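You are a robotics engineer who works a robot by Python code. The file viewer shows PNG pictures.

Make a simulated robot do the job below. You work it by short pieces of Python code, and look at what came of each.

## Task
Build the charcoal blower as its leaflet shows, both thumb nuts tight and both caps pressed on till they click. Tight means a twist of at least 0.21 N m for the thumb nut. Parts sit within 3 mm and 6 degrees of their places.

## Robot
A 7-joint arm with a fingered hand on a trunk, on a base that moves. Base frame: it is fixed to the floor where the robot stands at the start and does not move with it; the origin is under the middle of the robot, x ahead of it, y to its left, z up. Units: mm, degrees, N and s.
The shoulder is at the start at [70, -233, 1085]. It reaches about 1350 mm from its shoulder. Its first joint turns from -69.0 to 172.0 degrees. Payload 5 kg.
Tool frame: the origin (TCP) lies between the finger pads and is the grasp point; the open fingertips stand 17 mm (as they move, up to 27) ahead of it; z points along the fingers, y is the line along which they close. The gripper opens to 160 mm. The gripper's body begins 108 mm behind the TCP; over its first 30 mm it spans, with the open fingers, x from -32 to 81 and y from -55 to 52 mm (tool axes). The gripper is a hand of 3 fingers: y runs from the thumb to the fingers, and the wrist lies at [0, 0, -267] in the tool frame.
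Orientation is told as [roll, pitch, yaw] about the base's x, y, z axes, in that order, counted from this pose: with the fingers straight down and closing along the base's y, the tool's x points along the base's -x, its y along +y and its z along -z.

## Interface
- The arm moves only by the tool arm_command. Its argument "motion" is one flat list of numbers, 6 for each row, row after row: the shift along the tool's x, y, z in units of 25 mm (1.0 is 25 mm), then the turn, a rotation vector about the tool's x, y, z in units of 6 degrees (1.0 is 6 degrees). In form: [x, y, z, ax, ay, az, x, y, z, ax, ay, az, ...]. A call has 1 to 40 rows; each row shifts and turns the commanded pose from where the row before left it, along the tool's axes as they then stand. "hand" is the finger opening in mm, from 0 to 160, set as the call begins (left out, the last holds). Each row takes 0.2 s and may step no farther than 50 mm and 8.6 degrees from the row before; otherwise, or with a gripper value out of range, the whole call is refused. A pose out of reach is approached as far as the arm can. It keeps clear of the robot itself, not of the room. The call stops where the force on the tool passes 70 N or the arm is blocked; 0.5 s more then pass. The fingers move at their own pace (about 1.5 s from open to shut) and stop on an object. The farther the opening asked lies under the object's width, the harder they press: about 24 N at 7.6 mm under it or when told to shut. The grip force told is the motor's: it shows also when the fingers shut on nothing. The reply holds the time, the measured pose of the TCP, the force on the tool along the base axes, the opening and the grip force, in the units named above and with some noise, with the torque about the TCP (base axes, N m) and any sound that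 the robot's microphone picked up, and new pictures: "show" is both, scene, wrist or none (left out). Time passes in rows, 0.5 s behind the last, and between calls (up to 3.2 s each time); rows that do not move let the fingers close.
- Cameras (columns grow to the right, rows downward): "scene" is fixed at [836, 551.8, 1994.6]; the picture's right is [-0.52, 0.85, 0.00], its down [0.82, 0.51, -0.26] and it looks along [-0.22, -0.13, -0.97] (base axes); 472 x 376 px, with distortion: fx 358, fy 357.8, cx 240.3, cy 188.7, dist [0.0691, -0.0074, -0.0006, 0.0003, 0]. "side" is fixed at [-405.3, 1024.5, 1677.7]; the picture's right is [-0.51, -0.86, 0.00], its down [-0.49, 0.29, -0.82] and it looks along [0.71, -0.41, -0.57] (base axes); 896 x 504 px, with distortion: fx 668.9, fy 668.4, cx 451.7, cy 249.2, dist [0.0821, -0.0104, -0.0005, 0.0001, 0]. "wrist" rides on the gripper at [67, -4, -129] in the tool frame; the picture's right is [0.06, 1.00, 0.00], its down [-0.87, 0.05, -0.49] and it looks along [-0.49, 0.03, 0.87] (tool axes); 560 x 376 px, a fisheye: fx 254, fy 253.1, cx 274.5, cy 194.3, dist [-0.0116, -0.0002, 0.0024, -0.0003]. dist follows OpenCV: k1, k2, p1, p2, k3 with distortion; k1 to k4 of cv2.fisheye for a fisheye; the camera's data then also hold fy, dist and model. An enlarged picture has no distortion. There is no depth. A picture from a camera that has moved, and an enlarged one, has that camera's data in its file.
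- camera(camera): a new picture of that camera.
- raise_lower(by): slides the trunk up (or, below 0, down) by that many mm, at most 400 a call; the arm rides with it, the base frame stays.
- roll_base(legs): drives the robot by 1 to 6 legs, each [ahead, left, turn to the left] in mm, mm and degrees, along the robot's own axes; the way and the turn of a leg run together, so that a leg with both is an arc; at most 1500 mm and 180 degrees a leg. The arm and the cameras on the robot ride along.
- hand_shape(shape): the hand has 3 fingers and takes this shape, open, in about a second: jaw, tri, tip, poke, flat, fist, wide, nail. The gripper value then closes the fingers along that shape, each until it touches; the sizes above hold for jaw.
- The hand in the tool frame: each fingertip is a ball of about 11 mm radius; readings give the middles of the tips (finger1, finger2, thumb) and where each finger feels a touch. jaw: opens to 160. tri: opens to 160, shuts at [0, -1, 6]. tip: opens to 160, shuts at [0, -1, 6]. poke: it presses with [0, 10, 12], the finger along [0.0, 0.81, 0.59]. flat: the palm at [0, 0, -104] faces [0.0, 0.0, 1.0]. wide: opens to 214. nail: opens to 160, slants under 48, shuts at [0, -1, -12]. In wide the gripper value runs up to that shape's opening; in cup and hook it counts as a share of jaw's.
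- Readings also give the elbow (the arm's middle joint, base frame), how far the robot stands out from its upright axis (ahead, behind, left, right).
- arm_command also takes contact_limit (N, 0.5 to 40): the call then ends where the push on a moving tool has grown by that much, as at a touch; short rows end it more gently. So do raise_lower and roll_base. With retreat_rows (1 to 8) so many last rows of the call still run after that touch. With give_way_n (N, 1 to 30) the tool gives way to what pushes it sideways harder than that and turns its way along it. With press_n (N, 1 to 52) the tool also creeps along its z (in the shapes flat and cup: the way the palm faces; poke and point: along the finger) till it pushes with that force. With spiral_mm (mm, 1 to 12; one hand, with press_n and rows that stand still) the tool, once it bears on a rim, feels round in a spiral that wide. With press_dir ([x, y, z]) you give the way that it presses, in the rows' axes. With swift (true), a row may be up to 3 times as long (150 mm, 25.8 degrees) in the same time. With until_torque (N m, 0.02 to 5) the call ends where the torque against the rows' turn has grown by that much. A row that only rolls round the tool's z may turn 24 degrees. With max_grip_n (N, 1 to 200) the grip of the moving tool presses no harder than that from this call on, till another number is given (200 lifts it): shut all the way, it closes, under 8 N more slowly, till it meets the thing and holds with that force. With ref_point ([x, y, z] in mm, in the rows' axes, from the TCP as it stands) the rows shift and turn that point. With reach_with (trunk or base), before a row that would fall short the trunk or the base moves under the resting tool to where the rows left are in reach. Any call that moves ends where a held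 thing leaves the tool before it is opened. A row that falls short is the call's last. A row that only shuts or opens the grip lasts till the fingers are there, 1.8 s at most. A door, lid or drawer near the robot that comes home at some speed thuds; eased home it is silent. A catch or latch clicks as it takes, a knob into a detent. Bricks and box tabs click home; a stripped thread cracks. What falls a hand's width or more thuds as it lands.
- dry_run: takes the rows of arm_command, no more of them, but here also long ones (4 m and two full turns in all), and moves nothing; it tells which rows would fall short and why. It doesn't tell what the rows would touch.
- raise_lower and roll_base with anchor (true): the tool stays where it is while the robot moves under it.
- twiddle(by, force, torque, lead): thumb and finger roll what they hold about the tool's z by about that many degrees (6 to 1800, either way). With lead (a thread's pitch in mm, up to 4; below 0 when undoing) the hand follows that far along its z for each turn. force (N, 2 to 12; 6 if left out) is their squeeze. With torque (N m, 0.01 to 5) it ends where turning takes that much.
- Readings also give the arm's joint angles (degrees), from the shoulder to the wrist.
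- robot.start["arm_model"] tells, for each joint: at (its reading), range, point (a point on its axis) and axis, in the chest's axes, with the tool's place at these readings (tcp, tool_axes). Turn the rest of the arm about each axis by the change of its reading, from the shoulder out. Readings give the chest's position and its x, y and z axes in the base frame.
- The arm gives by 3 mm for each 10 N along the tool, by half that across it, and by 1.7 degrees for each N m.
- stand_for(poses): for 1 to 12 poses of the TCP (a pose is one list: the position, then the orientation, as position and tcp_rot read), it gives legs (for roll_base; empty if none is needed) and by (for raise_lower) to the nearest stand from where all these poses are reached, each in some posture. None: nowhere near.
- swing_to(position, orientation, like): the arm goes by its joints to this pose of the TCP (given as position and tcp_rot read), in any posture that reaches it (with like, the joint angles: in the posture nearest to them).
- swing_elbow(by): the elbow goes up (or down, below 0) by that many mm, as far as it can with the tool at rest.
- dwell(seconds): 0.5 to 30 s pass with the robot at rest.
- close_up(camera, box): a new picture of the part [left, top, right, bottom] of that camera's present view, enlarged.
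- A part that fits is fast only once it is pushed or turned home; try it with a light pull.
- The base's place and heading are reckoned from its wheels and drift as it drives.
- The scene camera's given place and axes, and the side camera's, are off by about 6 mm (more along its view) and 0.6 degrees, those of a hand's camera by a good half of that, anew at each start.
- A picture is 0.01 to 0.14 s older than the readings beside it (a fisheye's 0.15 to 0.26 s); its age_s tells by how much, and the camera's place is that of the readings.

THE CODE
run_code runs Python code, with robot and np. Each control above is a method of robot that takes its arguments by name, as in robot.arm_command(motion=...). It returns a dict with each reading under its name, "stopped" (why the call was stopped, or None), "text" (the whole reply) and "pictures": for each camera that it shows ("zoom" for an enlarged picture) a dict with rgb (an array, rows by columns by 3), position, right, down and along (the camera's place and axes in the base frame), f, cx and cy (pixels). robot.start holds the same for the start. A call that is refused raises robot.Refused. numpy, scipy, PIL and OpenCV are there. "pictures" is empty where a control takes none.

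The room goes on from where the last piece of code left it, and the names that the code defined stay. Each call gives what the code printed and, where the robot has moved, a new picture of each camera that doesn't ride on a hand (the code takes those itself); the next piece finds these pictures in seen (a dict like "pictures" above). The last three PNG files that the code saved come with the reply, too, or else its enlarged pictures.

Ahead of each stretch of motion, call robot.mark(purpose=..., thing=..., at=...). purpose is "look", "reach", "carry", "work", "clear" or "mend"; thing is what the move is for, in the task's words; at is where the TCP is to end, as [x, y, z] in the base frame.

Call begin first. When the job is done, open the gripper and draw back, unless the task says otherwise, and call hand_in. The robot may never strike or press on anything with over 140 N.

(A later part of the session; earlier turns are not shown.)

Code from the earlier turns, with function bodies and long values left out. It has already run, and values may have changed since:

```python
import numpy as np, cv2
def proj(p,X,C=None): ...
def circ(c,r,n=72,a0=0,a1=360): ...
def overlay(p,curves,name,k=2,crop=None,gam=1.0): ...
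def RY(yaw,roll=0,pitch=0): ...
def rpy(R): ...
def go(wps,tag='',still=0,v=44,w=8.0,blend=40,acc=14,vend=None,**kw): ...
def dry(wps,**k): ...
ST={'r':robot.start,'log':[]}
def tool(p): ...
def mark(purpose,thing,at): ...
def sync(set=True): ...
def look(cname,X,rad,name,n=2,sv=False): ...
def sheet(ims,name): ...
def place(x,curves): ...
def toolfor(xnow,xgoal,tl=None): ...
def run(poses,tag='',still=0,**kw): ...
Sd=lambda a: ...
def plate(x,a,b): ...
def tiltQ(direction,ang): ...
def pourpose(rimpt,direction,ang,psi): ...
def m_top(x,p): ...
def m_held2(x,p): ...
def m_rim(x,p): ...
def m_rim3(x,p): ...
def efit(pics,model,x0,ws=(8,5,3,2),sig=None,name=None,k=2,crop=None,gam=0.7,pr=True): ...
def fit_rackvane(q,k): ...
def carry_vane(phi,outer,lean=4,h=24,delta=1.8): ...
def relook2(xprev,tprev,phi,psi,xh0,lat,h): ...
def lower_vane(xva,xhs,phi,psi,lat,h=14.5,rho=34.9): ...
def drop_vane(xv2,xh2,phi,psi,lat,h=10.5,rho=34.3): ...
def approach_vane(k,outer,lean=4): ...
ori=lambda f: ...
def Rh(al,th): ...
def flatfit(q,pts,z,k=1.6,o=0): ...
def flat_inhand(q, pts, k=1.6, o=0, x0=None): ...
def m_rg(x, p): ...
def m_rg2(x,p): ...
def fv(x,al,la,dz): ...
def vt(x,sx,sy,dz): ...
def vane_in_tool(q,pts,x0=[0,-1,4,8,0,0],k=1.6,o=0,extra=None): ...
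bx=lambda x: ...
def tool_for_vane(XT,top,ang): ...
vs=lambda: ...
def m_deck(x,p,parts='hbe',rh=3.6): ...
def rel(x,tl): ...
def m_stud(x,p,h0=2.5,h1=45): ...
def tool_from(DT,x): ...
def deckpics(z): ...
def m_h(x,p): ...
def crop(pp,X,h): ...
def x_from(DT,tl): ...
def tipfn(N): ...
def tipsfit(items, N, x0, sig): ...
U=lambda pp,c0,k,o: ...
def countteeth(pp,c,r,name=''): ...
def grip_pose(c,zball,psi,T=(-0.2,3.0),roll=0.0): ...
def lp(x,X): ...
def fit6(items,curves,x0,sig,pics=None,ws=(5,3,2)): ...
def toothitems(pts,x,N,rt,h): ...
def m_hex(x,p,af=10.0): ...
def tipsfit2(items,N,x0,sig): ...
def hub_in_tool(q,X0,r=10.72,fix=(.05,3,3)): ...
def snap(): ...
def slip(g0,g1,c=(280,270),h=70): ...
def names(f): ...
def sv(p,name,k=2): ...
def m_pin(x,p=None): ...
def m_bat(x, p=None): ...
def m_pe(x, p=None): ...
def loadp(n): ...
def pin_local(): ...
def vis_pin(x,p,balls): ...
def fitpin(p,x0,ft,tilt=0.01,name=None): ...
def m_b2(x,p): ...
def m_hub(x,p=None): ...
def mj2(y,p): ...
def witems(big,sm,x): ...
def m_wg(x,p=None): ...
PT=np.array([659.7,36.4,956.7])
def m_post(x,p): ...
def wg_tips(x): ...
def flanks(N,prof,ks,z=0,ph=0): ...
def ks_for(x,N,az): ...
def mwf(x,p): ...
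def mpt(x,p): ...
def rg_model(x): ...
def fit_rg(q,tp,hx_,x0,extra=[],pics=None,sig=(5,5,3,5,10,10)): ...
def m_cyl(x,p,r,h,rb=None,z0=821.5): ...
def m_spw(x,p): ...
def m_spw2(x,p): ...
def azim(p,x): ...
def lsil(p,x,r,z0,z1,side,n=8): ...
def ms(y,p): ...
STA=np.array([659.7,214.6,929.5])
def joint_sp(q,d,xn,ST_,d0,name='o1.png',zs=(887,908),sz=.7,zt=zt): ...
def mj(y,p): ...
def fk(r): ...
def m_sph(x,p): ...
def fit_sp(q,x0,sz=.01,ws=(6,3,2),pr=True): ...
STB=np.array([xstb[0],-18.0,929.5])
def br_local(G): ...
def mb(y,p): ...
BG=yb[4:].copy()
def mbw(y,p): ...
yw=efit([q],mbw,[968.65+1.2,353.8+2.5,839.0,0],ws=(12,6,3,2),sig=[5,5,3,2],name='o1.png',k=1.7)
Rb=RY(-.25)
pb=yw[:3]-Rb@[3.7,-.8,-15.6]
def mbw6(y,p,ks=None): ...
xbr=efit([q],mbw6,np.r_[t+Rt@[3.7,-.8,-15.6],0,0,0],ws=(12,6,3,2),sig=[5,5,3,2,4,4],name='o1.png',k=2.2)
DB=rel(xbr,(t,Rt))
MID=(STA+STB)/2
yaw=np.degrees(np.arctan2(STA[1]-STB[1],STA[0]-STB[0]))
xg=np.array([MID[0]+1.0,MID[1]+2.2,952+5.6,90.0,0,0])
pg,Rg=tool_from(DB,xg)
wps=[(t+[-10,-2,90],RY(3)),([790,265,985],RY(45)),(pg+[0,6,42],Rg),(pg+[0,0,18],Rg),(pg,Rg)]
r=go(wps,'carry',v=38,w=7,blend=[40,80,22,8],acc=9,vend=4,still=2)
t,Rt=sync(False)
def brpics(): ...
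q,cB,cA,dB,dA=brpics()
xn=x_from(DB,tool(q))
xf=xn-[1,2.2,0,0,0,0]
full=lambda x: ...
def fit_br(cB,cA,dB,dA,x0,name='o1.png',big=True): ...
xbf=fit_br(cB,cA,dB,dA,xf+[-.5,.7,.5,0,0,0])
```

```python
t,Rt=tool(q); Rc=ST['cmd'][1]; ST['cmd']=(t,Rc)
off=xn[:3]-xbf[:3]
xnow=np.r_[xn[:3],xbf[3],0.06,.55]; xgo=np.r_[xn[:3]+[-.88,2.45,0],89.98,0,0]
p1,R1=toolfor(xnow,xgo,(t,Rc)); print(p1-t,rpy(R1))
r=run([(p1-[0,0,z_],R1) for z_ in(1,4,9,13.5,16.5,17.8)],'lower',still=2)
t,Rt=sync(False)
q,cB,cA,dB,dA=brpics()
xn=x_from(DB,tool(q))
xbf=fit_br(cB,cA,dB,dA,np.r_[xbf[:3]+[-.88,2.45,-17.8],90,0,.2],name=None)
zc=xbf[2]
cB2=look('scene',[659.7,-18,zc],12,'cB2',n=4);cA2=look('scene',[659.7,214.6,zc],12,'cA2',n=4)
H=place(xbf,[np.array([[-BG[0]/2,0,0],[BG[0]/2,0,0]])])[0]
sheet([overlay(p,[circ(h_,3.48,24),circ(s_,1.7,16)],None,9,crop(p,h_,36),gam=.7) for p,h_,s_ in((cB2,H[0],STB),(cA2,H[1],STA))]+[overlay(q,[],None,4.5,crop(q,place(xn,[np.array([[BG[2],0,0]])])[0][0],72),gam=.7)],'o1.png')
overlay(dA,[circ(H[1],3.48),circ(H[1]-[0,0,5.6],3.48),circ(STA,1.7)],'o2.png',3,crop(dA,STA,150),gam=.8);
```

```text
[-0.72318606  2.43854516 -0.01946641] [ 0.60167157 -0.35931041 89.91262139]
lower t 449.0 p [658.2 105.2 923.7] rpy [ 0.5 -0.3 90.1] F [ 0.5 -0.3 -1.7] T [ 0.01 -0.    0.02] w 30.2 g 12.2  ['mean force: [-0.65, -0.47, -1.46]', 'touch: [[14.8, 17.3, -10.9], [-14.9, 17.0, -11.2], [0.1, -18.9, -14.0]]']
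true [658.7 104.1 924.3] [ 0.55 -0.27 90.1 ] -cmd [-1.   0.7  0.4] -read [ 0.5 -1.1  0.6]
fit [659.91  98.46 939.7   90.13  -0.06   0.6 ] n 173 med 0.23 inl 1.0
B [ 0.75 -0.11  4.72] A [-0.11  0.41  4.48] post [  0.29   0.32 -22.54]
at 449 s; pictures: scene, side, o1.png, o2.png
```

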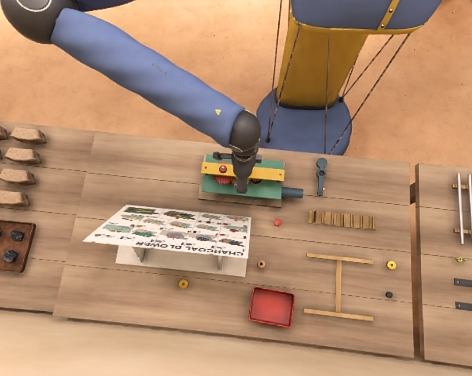

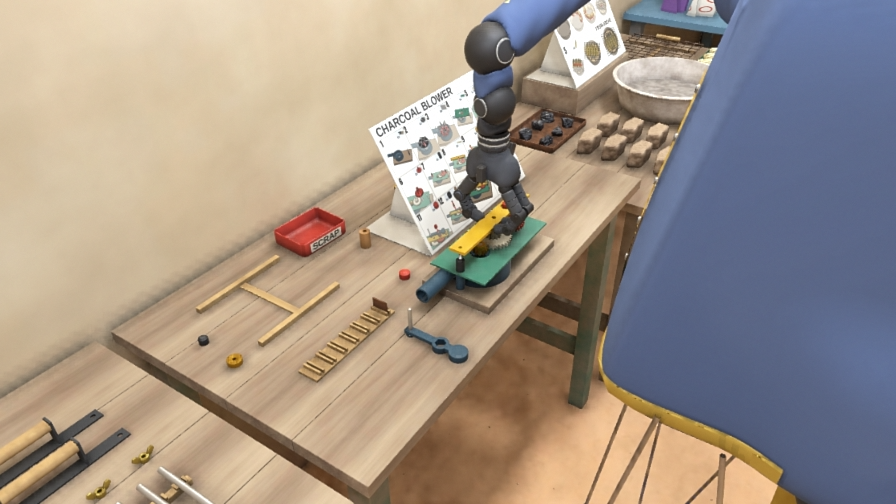

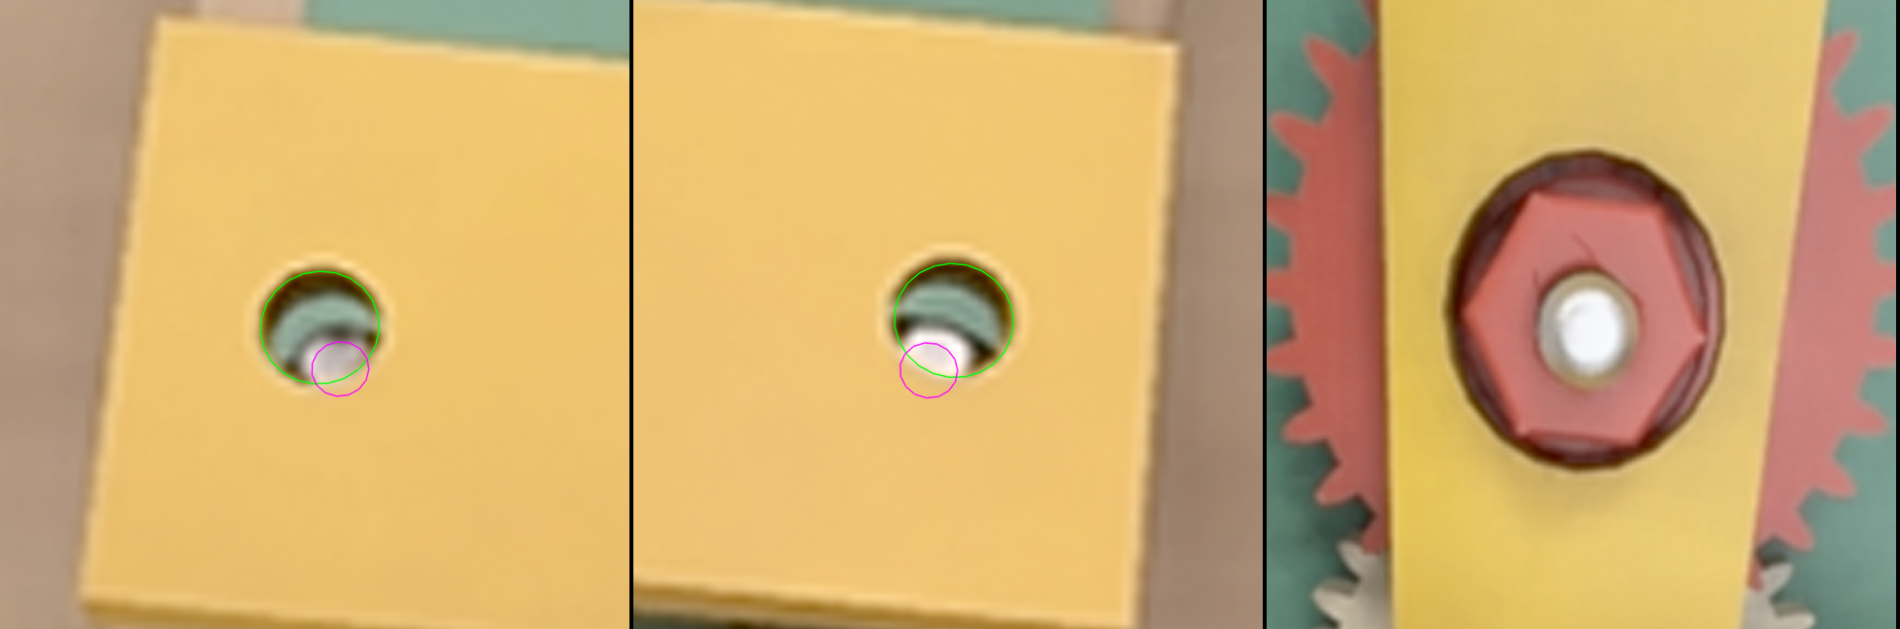

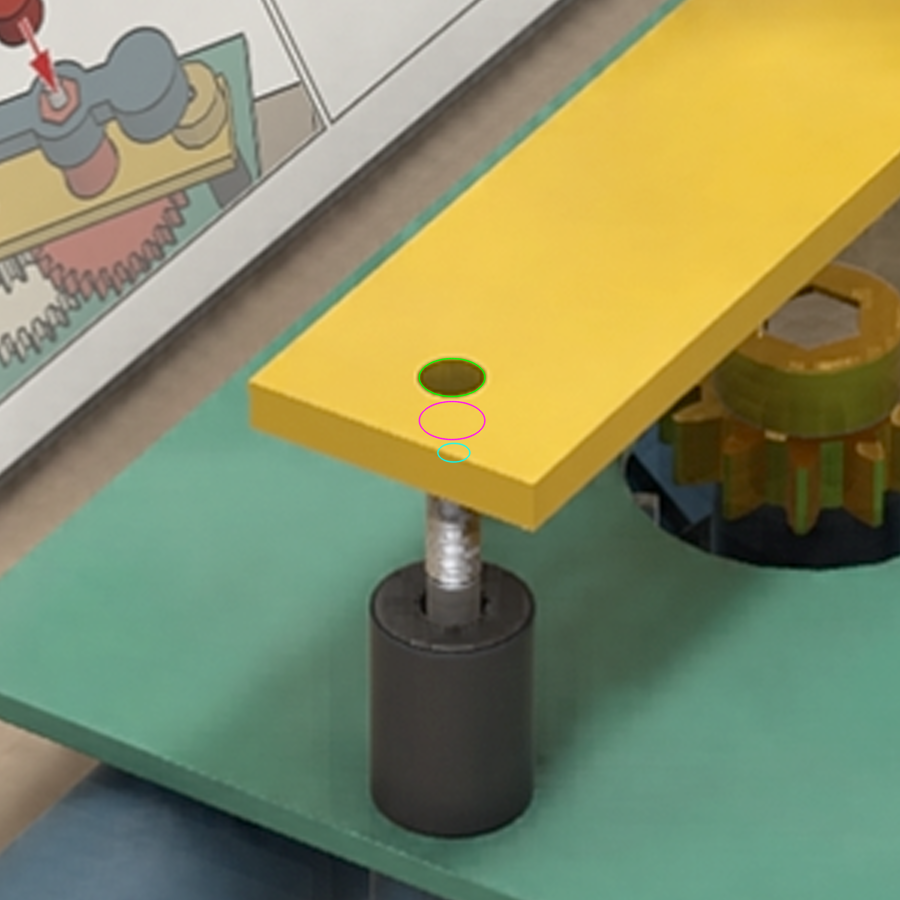

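```python
t,Rt=tool(q); Rc=ST['cmd'][1]; ST['cmd']=(t,Rc); e=rpy(Rc)
p1=t+[-.45,.1,0]; R1=RY(e[2]-.08,e[0]-.3,e[1])
mark('work','bridge',p1-[0,0,25])
zs=[.7,2.2,4,6,8.5,11.5,14.5,17,19,21,23,24.6,26]
r=run([(p1-[0,0,z_],R1) for z_ in zs],'insert',contact_limit=5)
t2,Rt2=sync(False); print('travel',t[2]-t2[2],r['fingertips'])
q,cB,cA,dB,dA=brpics()
xbf2=fit_br(cB,cA,dB,dA,np.r_[xbf[:3]+[-.4,.1,t2[2]-t[2]],90,0,0],name=None,big=False)
sheet([overlay(p,[],None,k,crop(p,X,h),gam=.8) for p,X,k,h in((cB,[659.7,10,915],3,100),(dB,[659.7,0,915],2,150),(dA,[659.7,195,915],2,150))],'o1.png')
```

```text
insert t 451.9 p [657.3 106.7 899.4] rpy [ 0.2 -0.4 89.9] F [-0.4  0.8  2.3] T [ 0.01 -0.   -0.03] w 30.5 g 11.8  ['touch: [[15.1, 16.4, -12.1], [-14.9, 17.3, -11.5], [0.1, -18.0, -12.9]]']
true [658.6 105.1 899.4] [ 0.2  -0.37 89.91] -cmd [0.4 0.9 1.1] -read [ 1.3 -1.6 -0. ]
travel 24.90654869859111 [[15.8, 24.6, -12.1], [-15.2, 25.1, -10.9], [-0.3, -29.1, -13.3]]
fit [659.06  99.12 915.67  89.89   0.05   0.07] n 134 med 0.23 inl 0.95
B [ -0.54   0.56 -19.53] A [ -0.42   1.09 -19.32] post [ -0.77   1.   -46.68]
at 452 s; pictures: scene, side, o1.png
```

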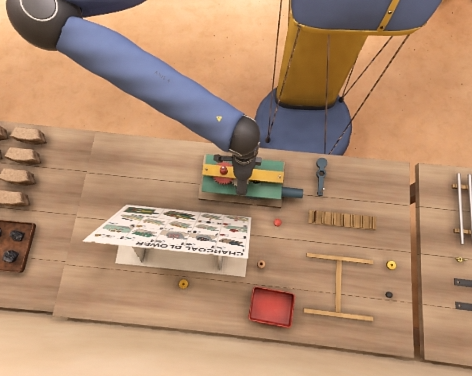

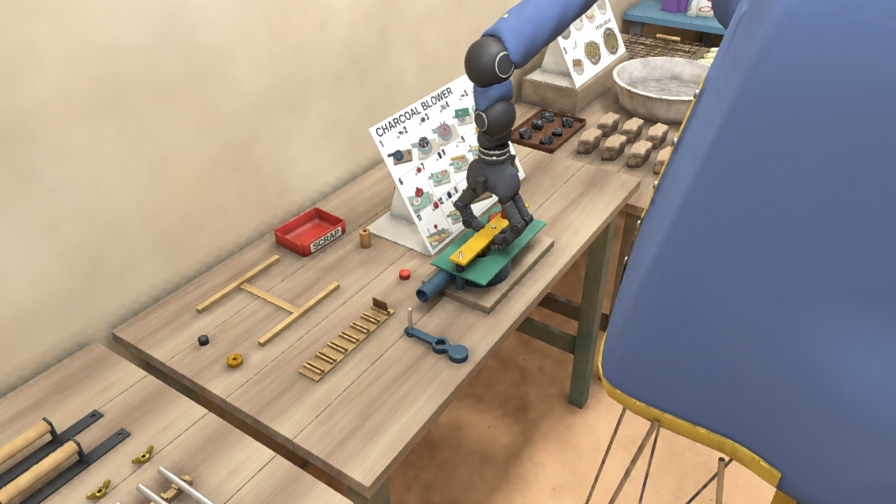

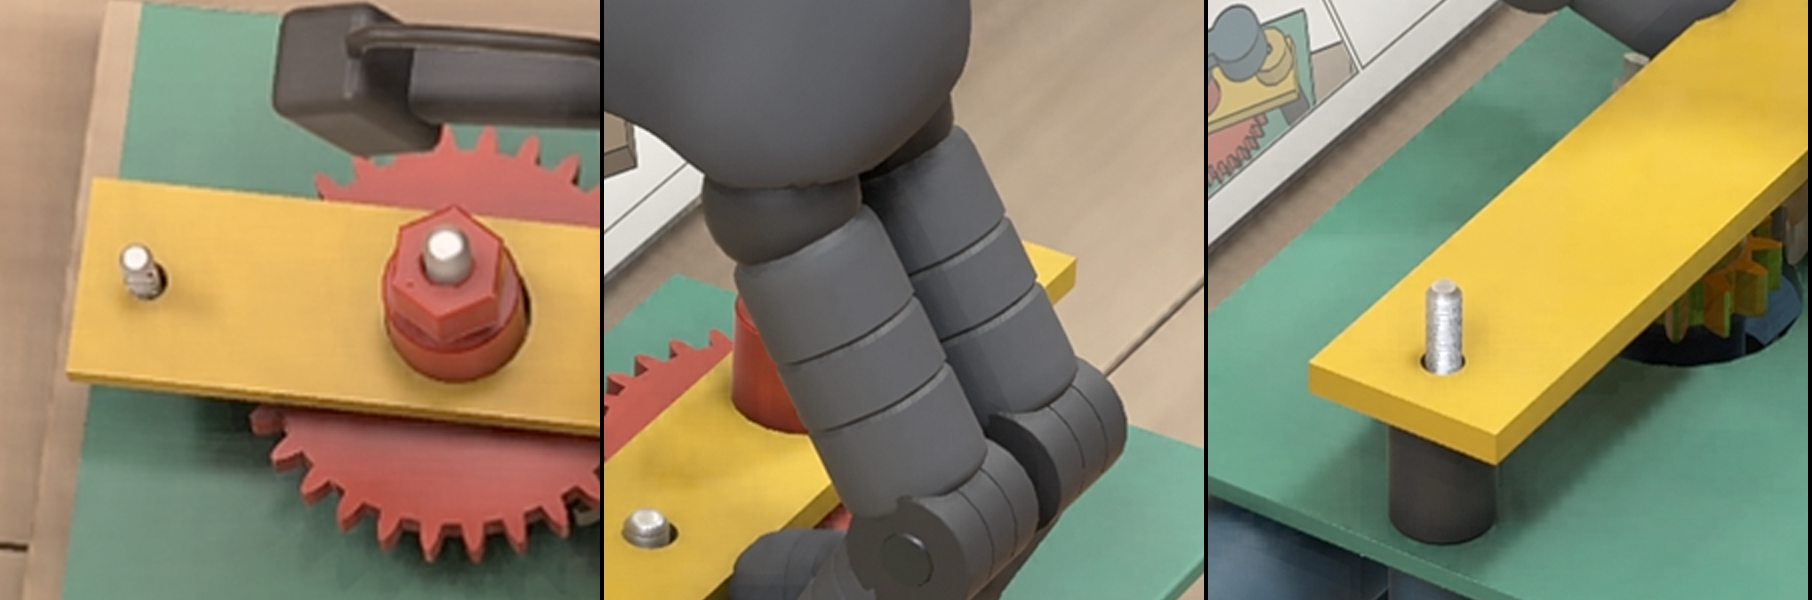

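```python
dn=look('side',[886.1,593.5,830],20,'dn1',n=4); cn=look('scene',[886.1,593.5,830],20,'cn1',n=4); cn2=look('scene',[1015,-52,830],20,'cn2',n=4)
sheet([overlay(dn,[],None,4,crop(dn,[886.1,593.5,830],90),gam=.8),overlay(cn,[],None,6,crop(cn,[886.1,593.5,830],50),gam=.8),overlay(cn2,[],None,6,crop(cn2,[1015,-52,830],50),gam=.8)],'o1.png')
dA=look('side',STA-[0,0,7],10,'dA',n=6)
overlay(dA,[],'o2.png',10,crop(dA,STA-[0,0,7],40),gam=1.3);
```

```text
at 452 s; pictures: o1.png, o2.png
```

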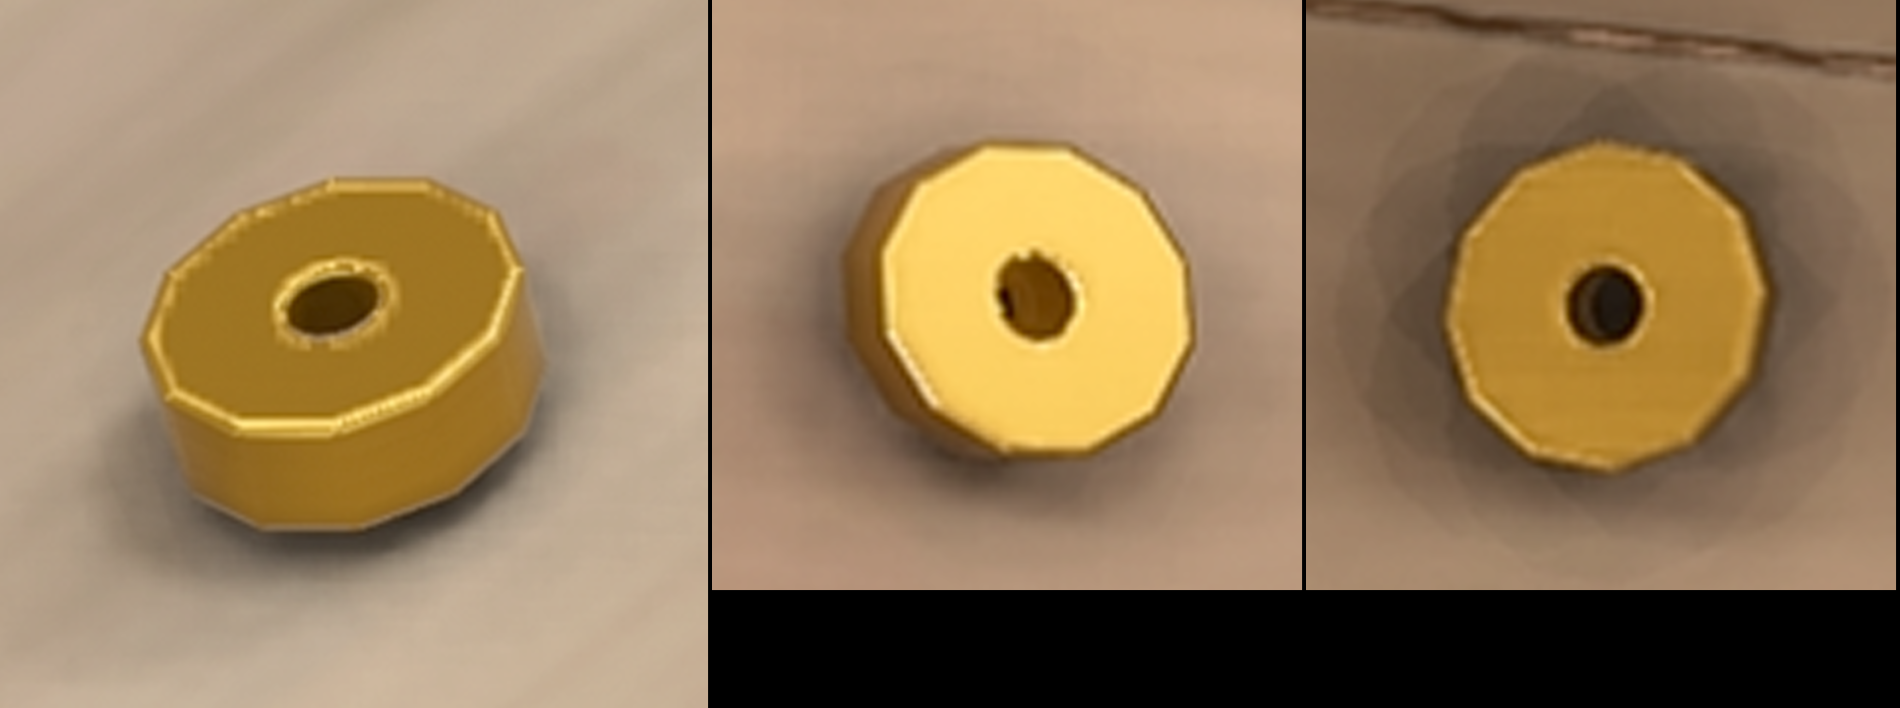

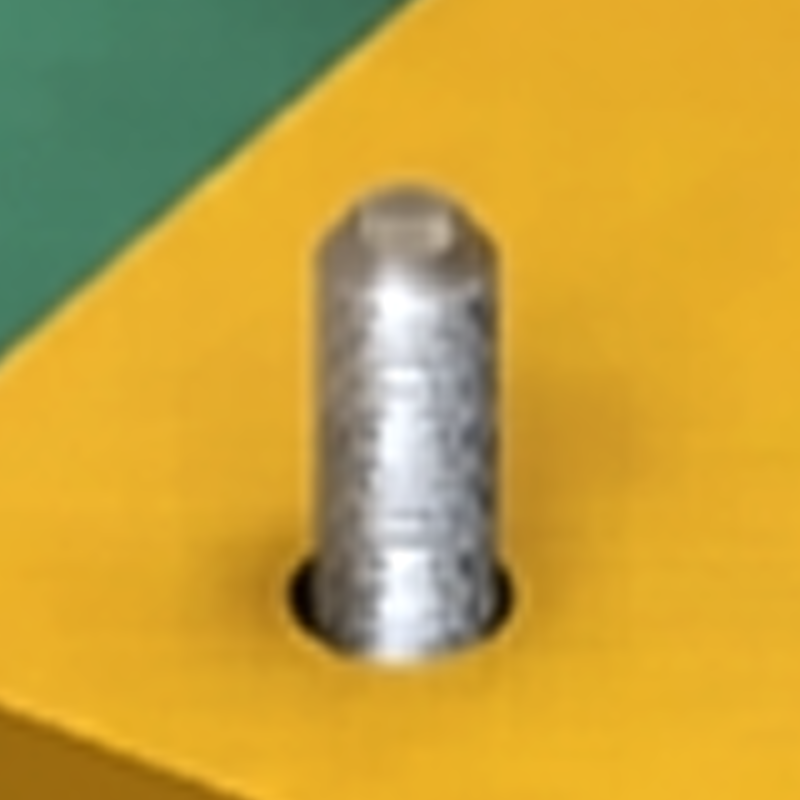

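```python
def poly(c_,R,N,ph): 
    a_=np.radians(ph+360/N*np.arange(N+1));return np.array(c_,float)+R*np.stack([np.cos(a_),np.sin(a_),0*a_],-1)
cc=crop(dn,[886.1,593.5,830],90); pk=U(dn,cc[:2],4,0)
c2=crop(cn,[886.1,593.5,830],50); pc=U(cn,c2[:2],6,712)
top=[pk(*a_) for a_ in [(330,180),(430,180),(497,210),(523,271),(497,340),(428,400),(336,432),(236,432),(166,399),(141,341),(166,273),(238,213)]]
bot=[pk(*a_,1) for a_ in [(262,529),(361,529),(452,495),(522,435),(546,365),(191,493)]]
sc=[pc(*a_) for a_ in [(1074,144),(1146,187),(1189,258),(1194,341),(1160,414),(1089,455),(1003,455),(988,143)]]
xn1=tipsfit2(top+bot+sc,12,[886,593.5,834,0,15,12],np.array([20,20,5,50,5,5]))
c3=crop(cn2,[1015,-52,830],50); pc=U(cn2,c3[:2],6,1306)
sc=[pc(*a_) for a_ in [(1604,141),(1687,157),(1750,212),(1776,292),(1757,376),(1698,443),(1618,471),(1533,458),(1470,403),(1444,323),(1462,238),(1521,172)]]
xn2=tipsfit2(sc,12,[1015,-52,xn1[2],0,xn1[4],xn1[5]],np.array([20,20,.01,50,5,5]))
```

```text
tips [886.63 594.17 836.11  18.72  13.5    9.59] 2.9
tips [1015.09  -50.96  836.11   11.07   13.96    9.59] 0.7
at 452 s; pictures: none, as the robot has not moved
```

```python
p0,R0_=ST['cmd']
mark('clear','bridge',p0+[0,0,45])
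r=run([(p0+[0,0,.7],R0_)],'release',still=1,hand=41)
Rn=RY(93.7); pn=np.array([886.6+.5,594.2+4.5,836.1-1.5])-Rn@[0,2.0,-15]
mark('reach','thumb nut',pn)
r=go([(p0+[0,0,52],R0_),([730,290,945],RY(92)),(pn+[0,0,70],Rn),(pn+[0,0,22],Rn)],'tonut',v=44,blend=[14,70,34],vend=5,still=2)
t,Rt=sync(False)
q=look('wrist',pn+[-2,0,10],30,'wp')
overlay(q,[poly(pn+Rn@[0,2,-15],13.5,12,18.7)],'o1.png',2.2,gam=.8)
d=look('side',[659.7,100,915],135,'dall')
overlay(d,[],'o2.png',1.7,gam=.8);
```

```text
release t 453.6 p [659.1 105.4 898.5] rpy [ 0.3 -0.4 89.9] F [-0.4 -0.5 -0.3] T [ 0.03 -0.01  0.  ] w 39.5 g 0.1  []
tonut t 458.1 p [888.4 602.2 841.9] rpy [ 0.  -0.1 93.5] F [-0.1  0.2  0. ] T [-0.02 -0.01 -0.02] w 40.1 g 0.0  ['mean force: [0.17, -0.19, -0.25]']
true [889.5 599.7 841.9] [-0.04 -0.12 93.59] -cmd [0.4 0.8 0.3] -read [ 1.1 -2.5  0. ]
at 458 s; pictures: scene, side, o1.png, o2.png
```

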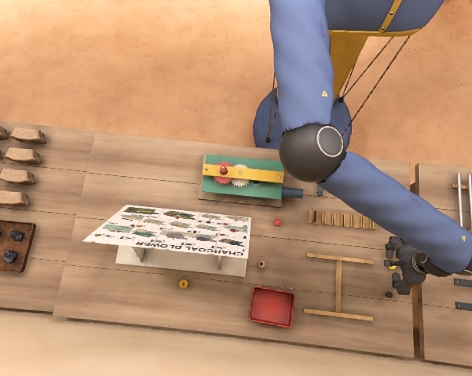

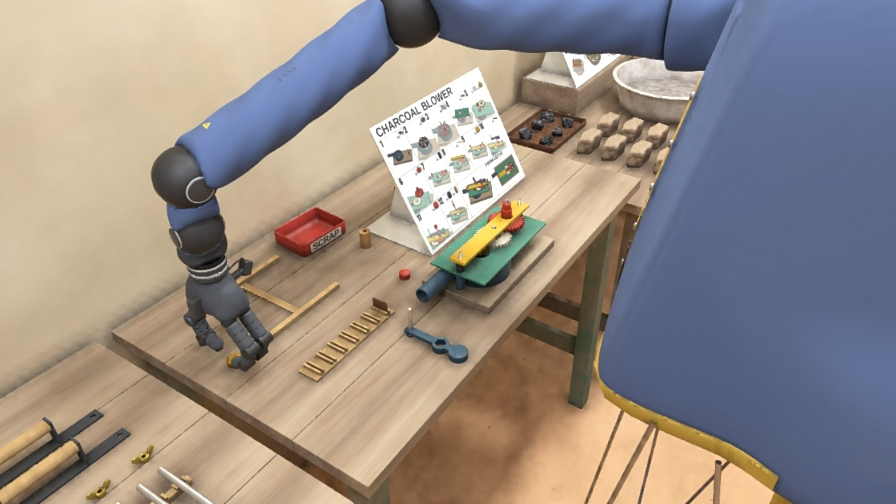

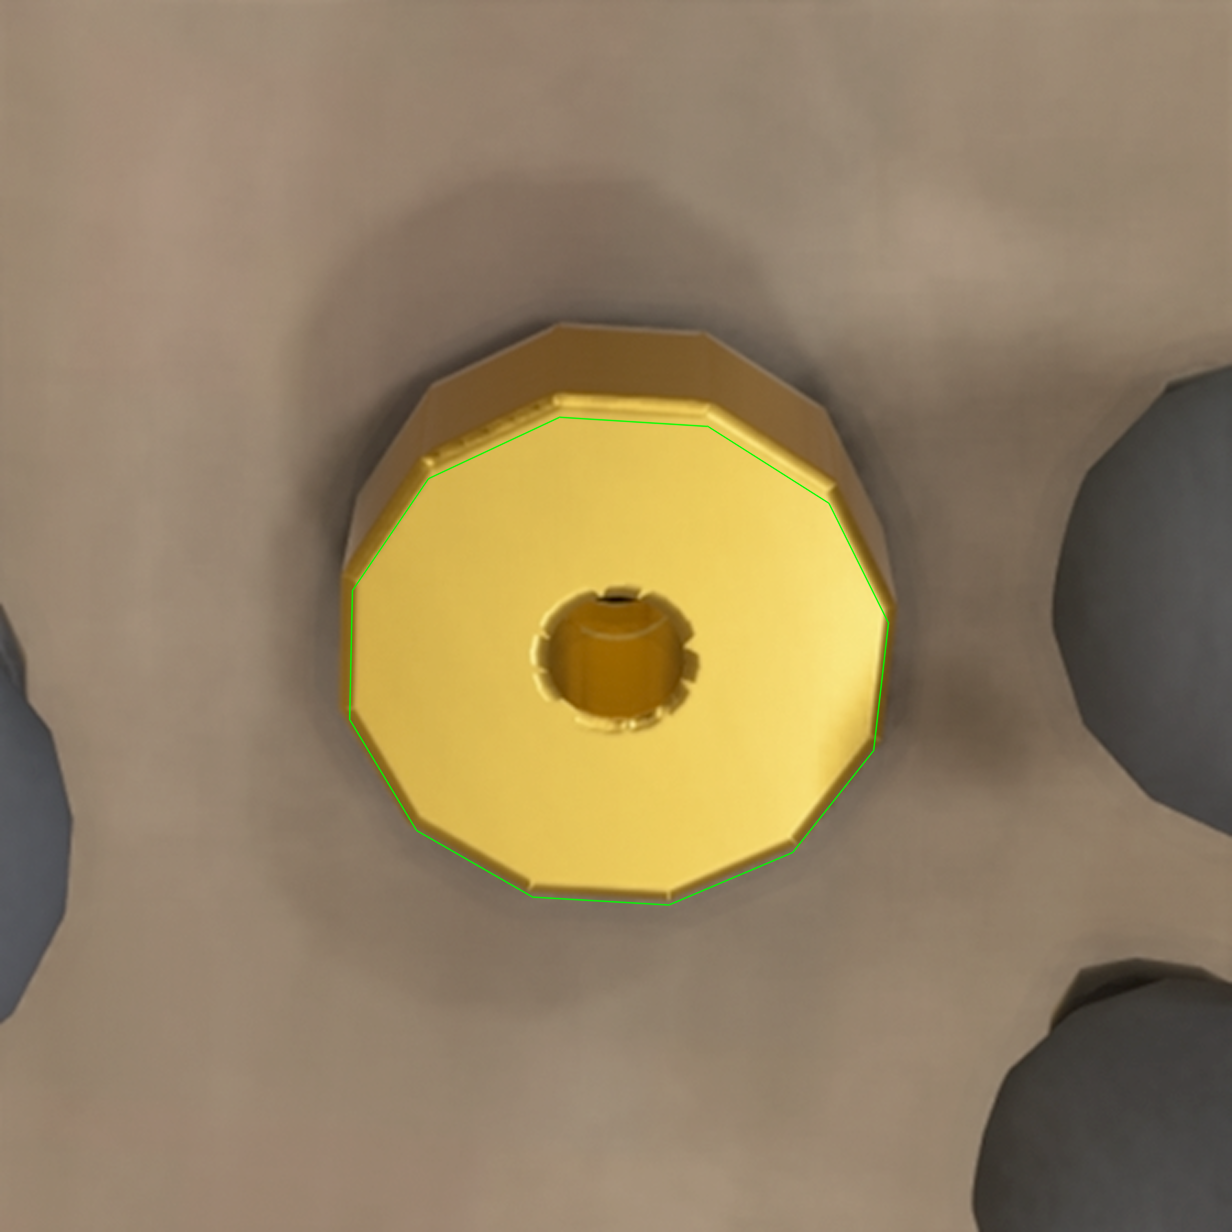

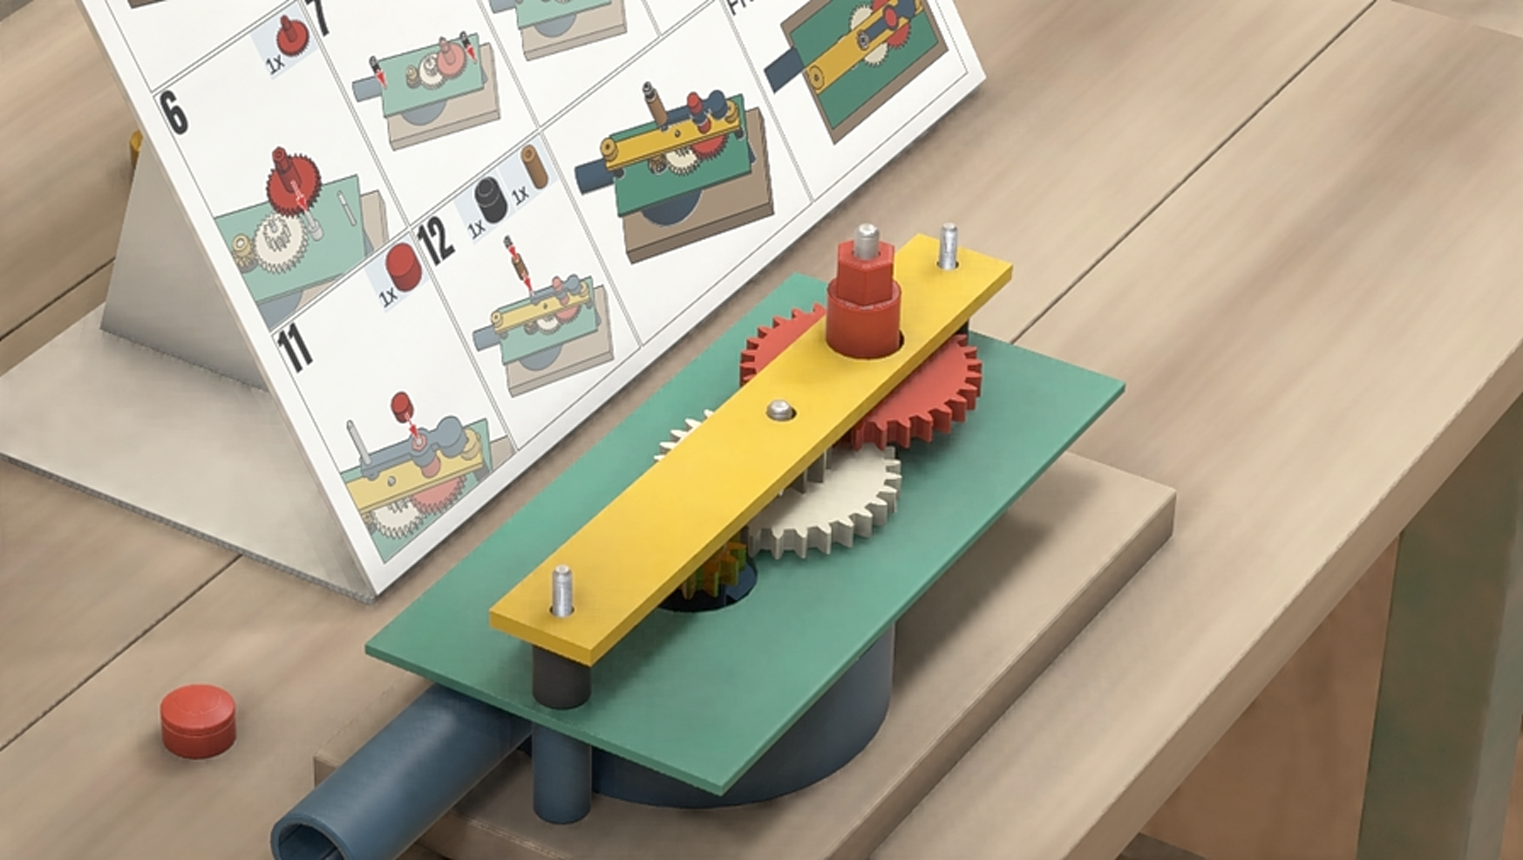

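```python
pk=U(q,(0,0),2.2,0)
its=[pk(*a_) for a_ in [(556,392),(713,401),(838,483),(897,608),(883,741),(797,851),(669,902),(529,895),(411,824),(341,712),(343,573),(421,457)]]+[pk(*a_,1) for a_ in [(556,324),(705,333),(824,409),(432,384)]]
xn_=tipsfit2(its,12,[887,598,834.5,0,13.8,9.5],np.array([20,20,.3,50,1,1]))
t,Rt=tool(q); print((xn_[:3]-t)@Rt)
ST['cmd']=(t,ST['cmd'][1])
pn=xn_[:3]+[0,0,.5]-Rn@[0,2.0,-15]; print(pn-t)
ps=[(np.r_[pn[:2],pn[2]+z_],Rn) for z_ in(18,13,8,4.5,2.5,1,-.3,-1.5)]
r=run(ps,'down',contact_limit=2)
t2,Rt2=sync(False)
q2=look('wrist',t2+Rt2@[0,2,-12],30,'wp2')
overlay(q2,[poly(t2+Rt2@[0,2,-14.5],xn_[4],12,xn_[3])],'o1.png',1.8,gam=.8);
```

```text
tips [887.2  598.1  834.5   18.78  14.01   9.75] 2.3
[1.42435634 2.43237515 7.42414922]
[ -0.33820422  -1.42936182 -21.92878302]
down t 460.2 p [890.8 600.3 818.6] rpy [ 0.  -0.1 93.5] F [-0.3 -0.1  1.8] T [0. 0. 0.] w 40.3 g 0.2  ['touch: [[17.4, 24.6, -1.9], [-13.3, 25.0, -0.6], -]']
true [889.9 598.7 818.4] [-0.04 -0.09 93.59] -cmd [ 0.7  0.4 -0.1] -read [-1.  -1.6 -0.2]
at 460 s; pictures: scene, side, o1.png
```

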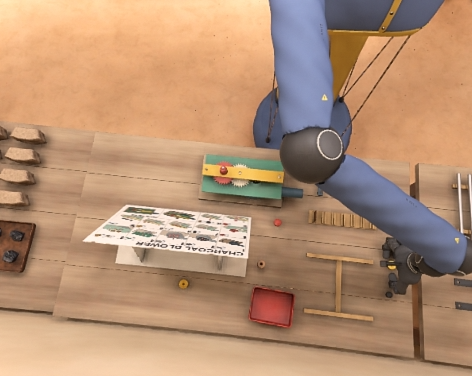

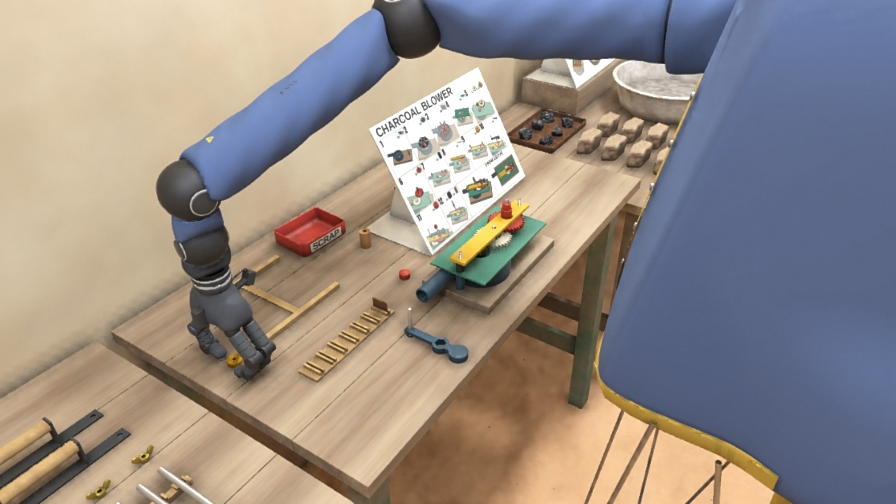

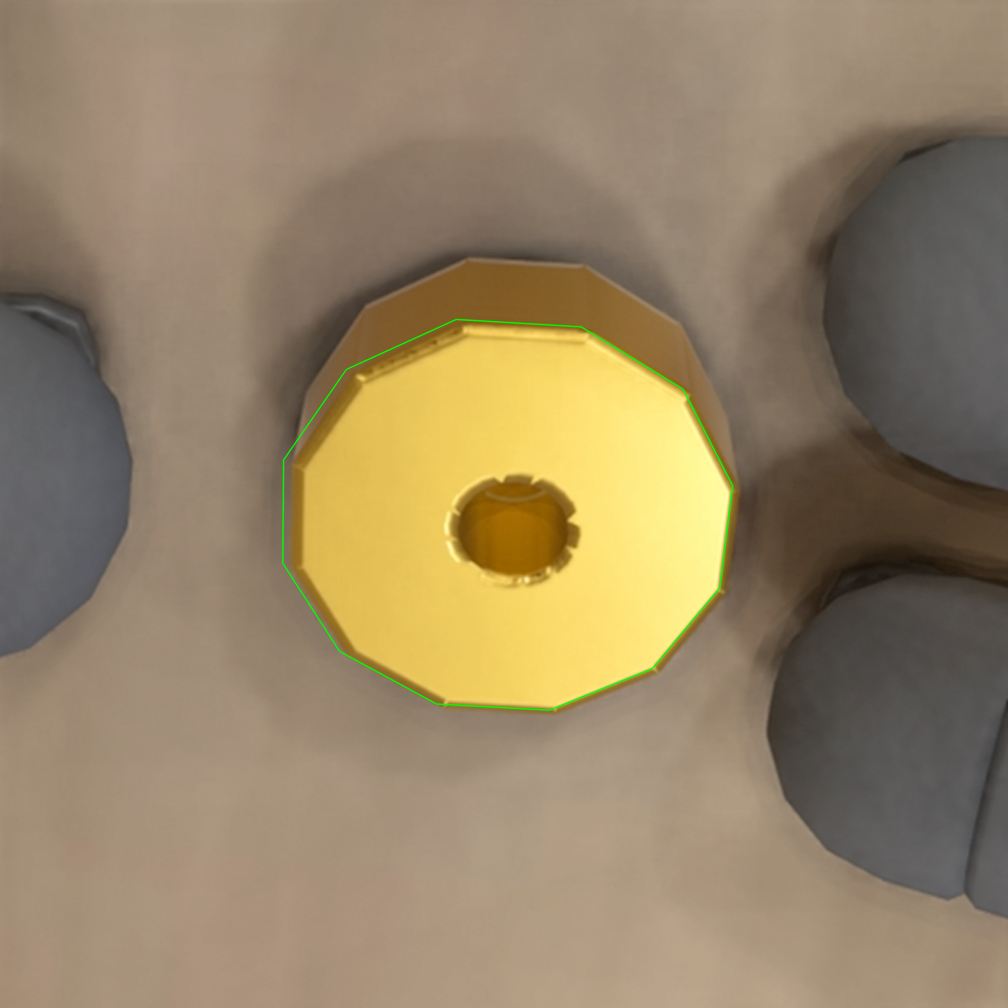

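```python
ST['cmd']=(t2,ST['cmd'][1])
r=run([(t2+Rt2@[0,.3,-.4],ST['cmd'][1])],'close',still=3,hand=0,max_grip_n=9)
print(r['fingertips'])
g0,z0=snap()
mark('carry','thumb nut',[660,215,925])
r=run([(ST['cmd'][0]+[0,0,z_],ST['cmd'][1]) for z_ in(3,9)],'test',still=1)
g1,z1=snap(); t,Rt=tool(z1)
c0=proj(z1,t+Rt@[0,2,-15])[0].round().astype(int)
print(slip(g0,g1,tuple(c0),60), r['fingertips'])
q=look('wrist',t+Rt@[0,2,-12],30,'wp'); d=look('side',t+[0,0,10],30,'dp')
sheet([overlay(q,[],None,1.9,gam=.8),overlay(d,[],None,2.4,crop(d,t+[0,0,10],170),gam=.7)],'o1.png')
```

```text
close t 461.5 p [890.7 600.5 818.6] rpy [ 0.  -0.1 93.5] F [0.3 0.4 1. ] T [ 0.   -0.02 -0.01] w 18.9 g 9.3  ['mean force: [-0.2, 0.1, 0.65]', 'touch: [[10.4, 9.7, -11.8], [-8.9, 10.9, -12.6], [1.0, -13.9, -12.2]]']
[[15.1, 17.4, -12.7], [-15.0, 18.9, -12.5], [0.6, -24.5, -12.9]]
test t 462.3 p [888.8 598.6 828.2] rpy [ 0.  -0.2 93.5] F [-0.4 -0.4  0.2] T [ 0.01  0.02 -0.01] w 16.5 g 9.3  ['touch: [[10.0, 10.9, -12.1], [-10.1, 11.1, -10.9], [0.2, -13.2, -13.3]]']
(-1.15, 0.59, 1.0) [[15.3, 17.2, -11.2], [-15.0, 17.5, -11.0], [-0.3, -23.7, -12.7]]
at 462 s; pictures: scene, side, o1.png
```

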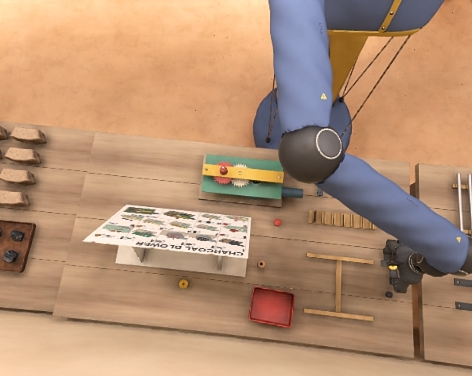

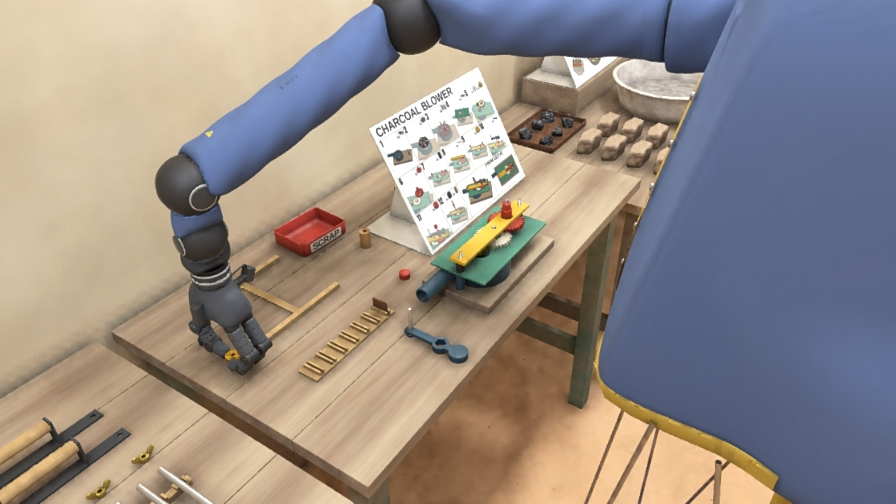

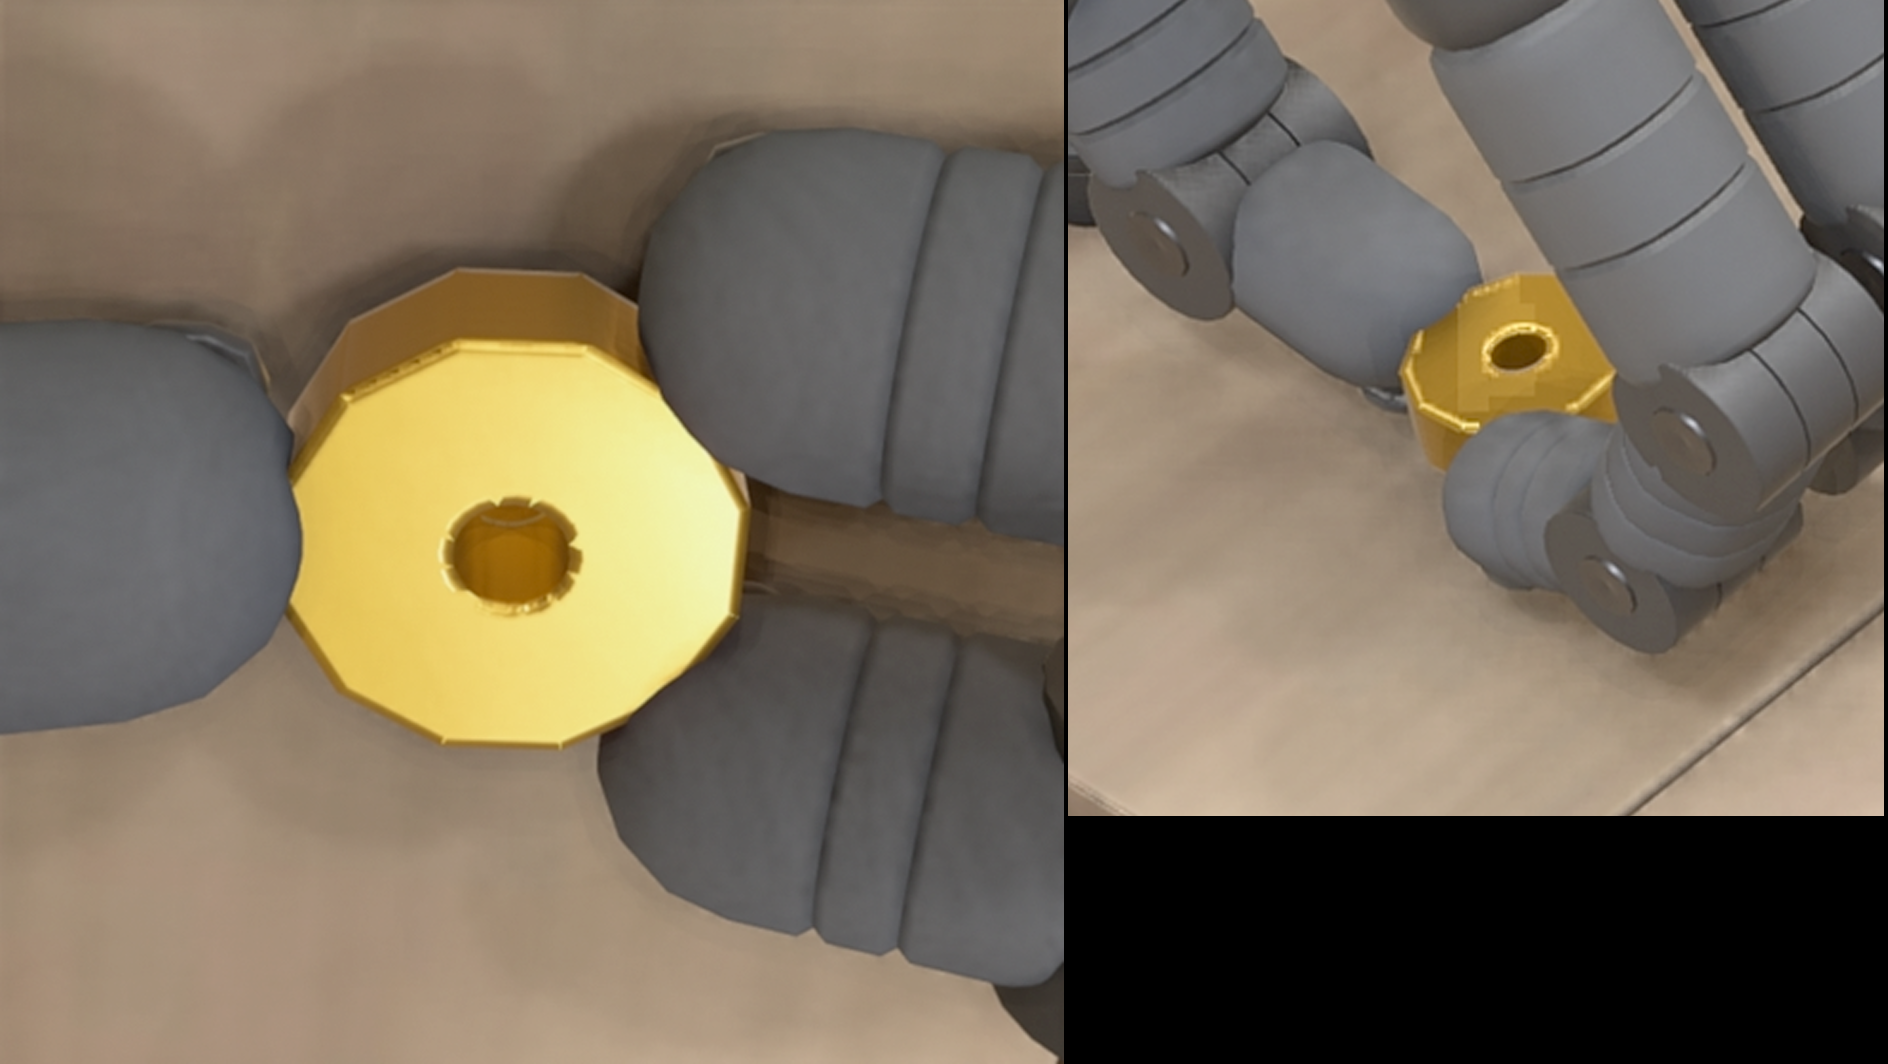

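```python
pk=U(q,(0,0),1.9,0)
its=[pk(*a_) for a_ in [(452,339),(587,343),(748,506),(740,618),(562,748),(441,744),(338,691),(342,395)]]+[pk(*a_,1) for a_ in [(456,268),(581,274),(350,322)]]
RN=13.9
xa=tipsfit2(its,12,[*(t+Rt@[0,.5,-14.8]),0,RN,9.7],np.array([20,20,.6,50,.05,.1]))
def m_nb(x,p): return place(x,[circ([0,0,0],3.25,24)])
xnu=fit6(toothitems(its,xa,12,RN,9.7),None,[*xa[:4],0,0],[5,5,.6,5,4,4])
DN=rel(xnu,(t,Rt)); print(DN[0])
overlay(q,m_nb(xnu,q)+place(xnu,[poly([0,0,0],RN,12,0),poly([0,0,-9.7],RN,12,0)]),'o1.png',1.6,gam=.8)
ST['cmd']=(t,ST['cmd'][1])
print([ (k,ST['r'][k]) for k in ST['r'] if 'allow' in k or 'joint' in k])
for psi in(240,250,260):
    dry([(t+[0,0,80],RY(100)),([661,216,950],RY((psi+100)/2)),([661,216,935],RY(psi))],v=50,w=8.5,acc=40)
```

```text
tips [889.89 598.91 843.13  19.94  13.92   9.68] 2.3
fit6 [889.85 598.82 843.29  19.54   0.18  -1.34] [ 1.4 -0.1 -0.6  0.5  0.6  0.9 -1.4 -1.9 -0.4  0.2  0.7  0.5  0.4  0.5 -1.7 -0.5  1.   0.5  0.1 -0.3 -0.1 -0.4]
[  0.31657195   0.70850804 -15.27867824]
[('joint angles', [87.3, -2.1, -115.9, 70.5, -64.5, 5.5, -16.0]), ("joints allow a turn about the tool's z of", [200.0, -170.0])]
21 every row is in reach
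fingertips at the last pose, as now bent (base frame): [[519.0, 489.0, 946.0], [517.0, 459.0, 946.0], [478.0, 477.0, 948.0]]
21 every row is in reach
fingertips at the last pose, as now bent (base frame): [[516.0, 492.0, 945.0], [520.0, 462.0, 945.0], [478.0, 473.0, 947.0]]
22 every row is in reach
fingertips at the last pose, as now bent (base frame): [[513.0, 494.0, 945.0], [522.0, 466.0, 945.0], [479.0, 469.0, 947.0]]
at 462 s; pictures: scene, side, o1.png
```

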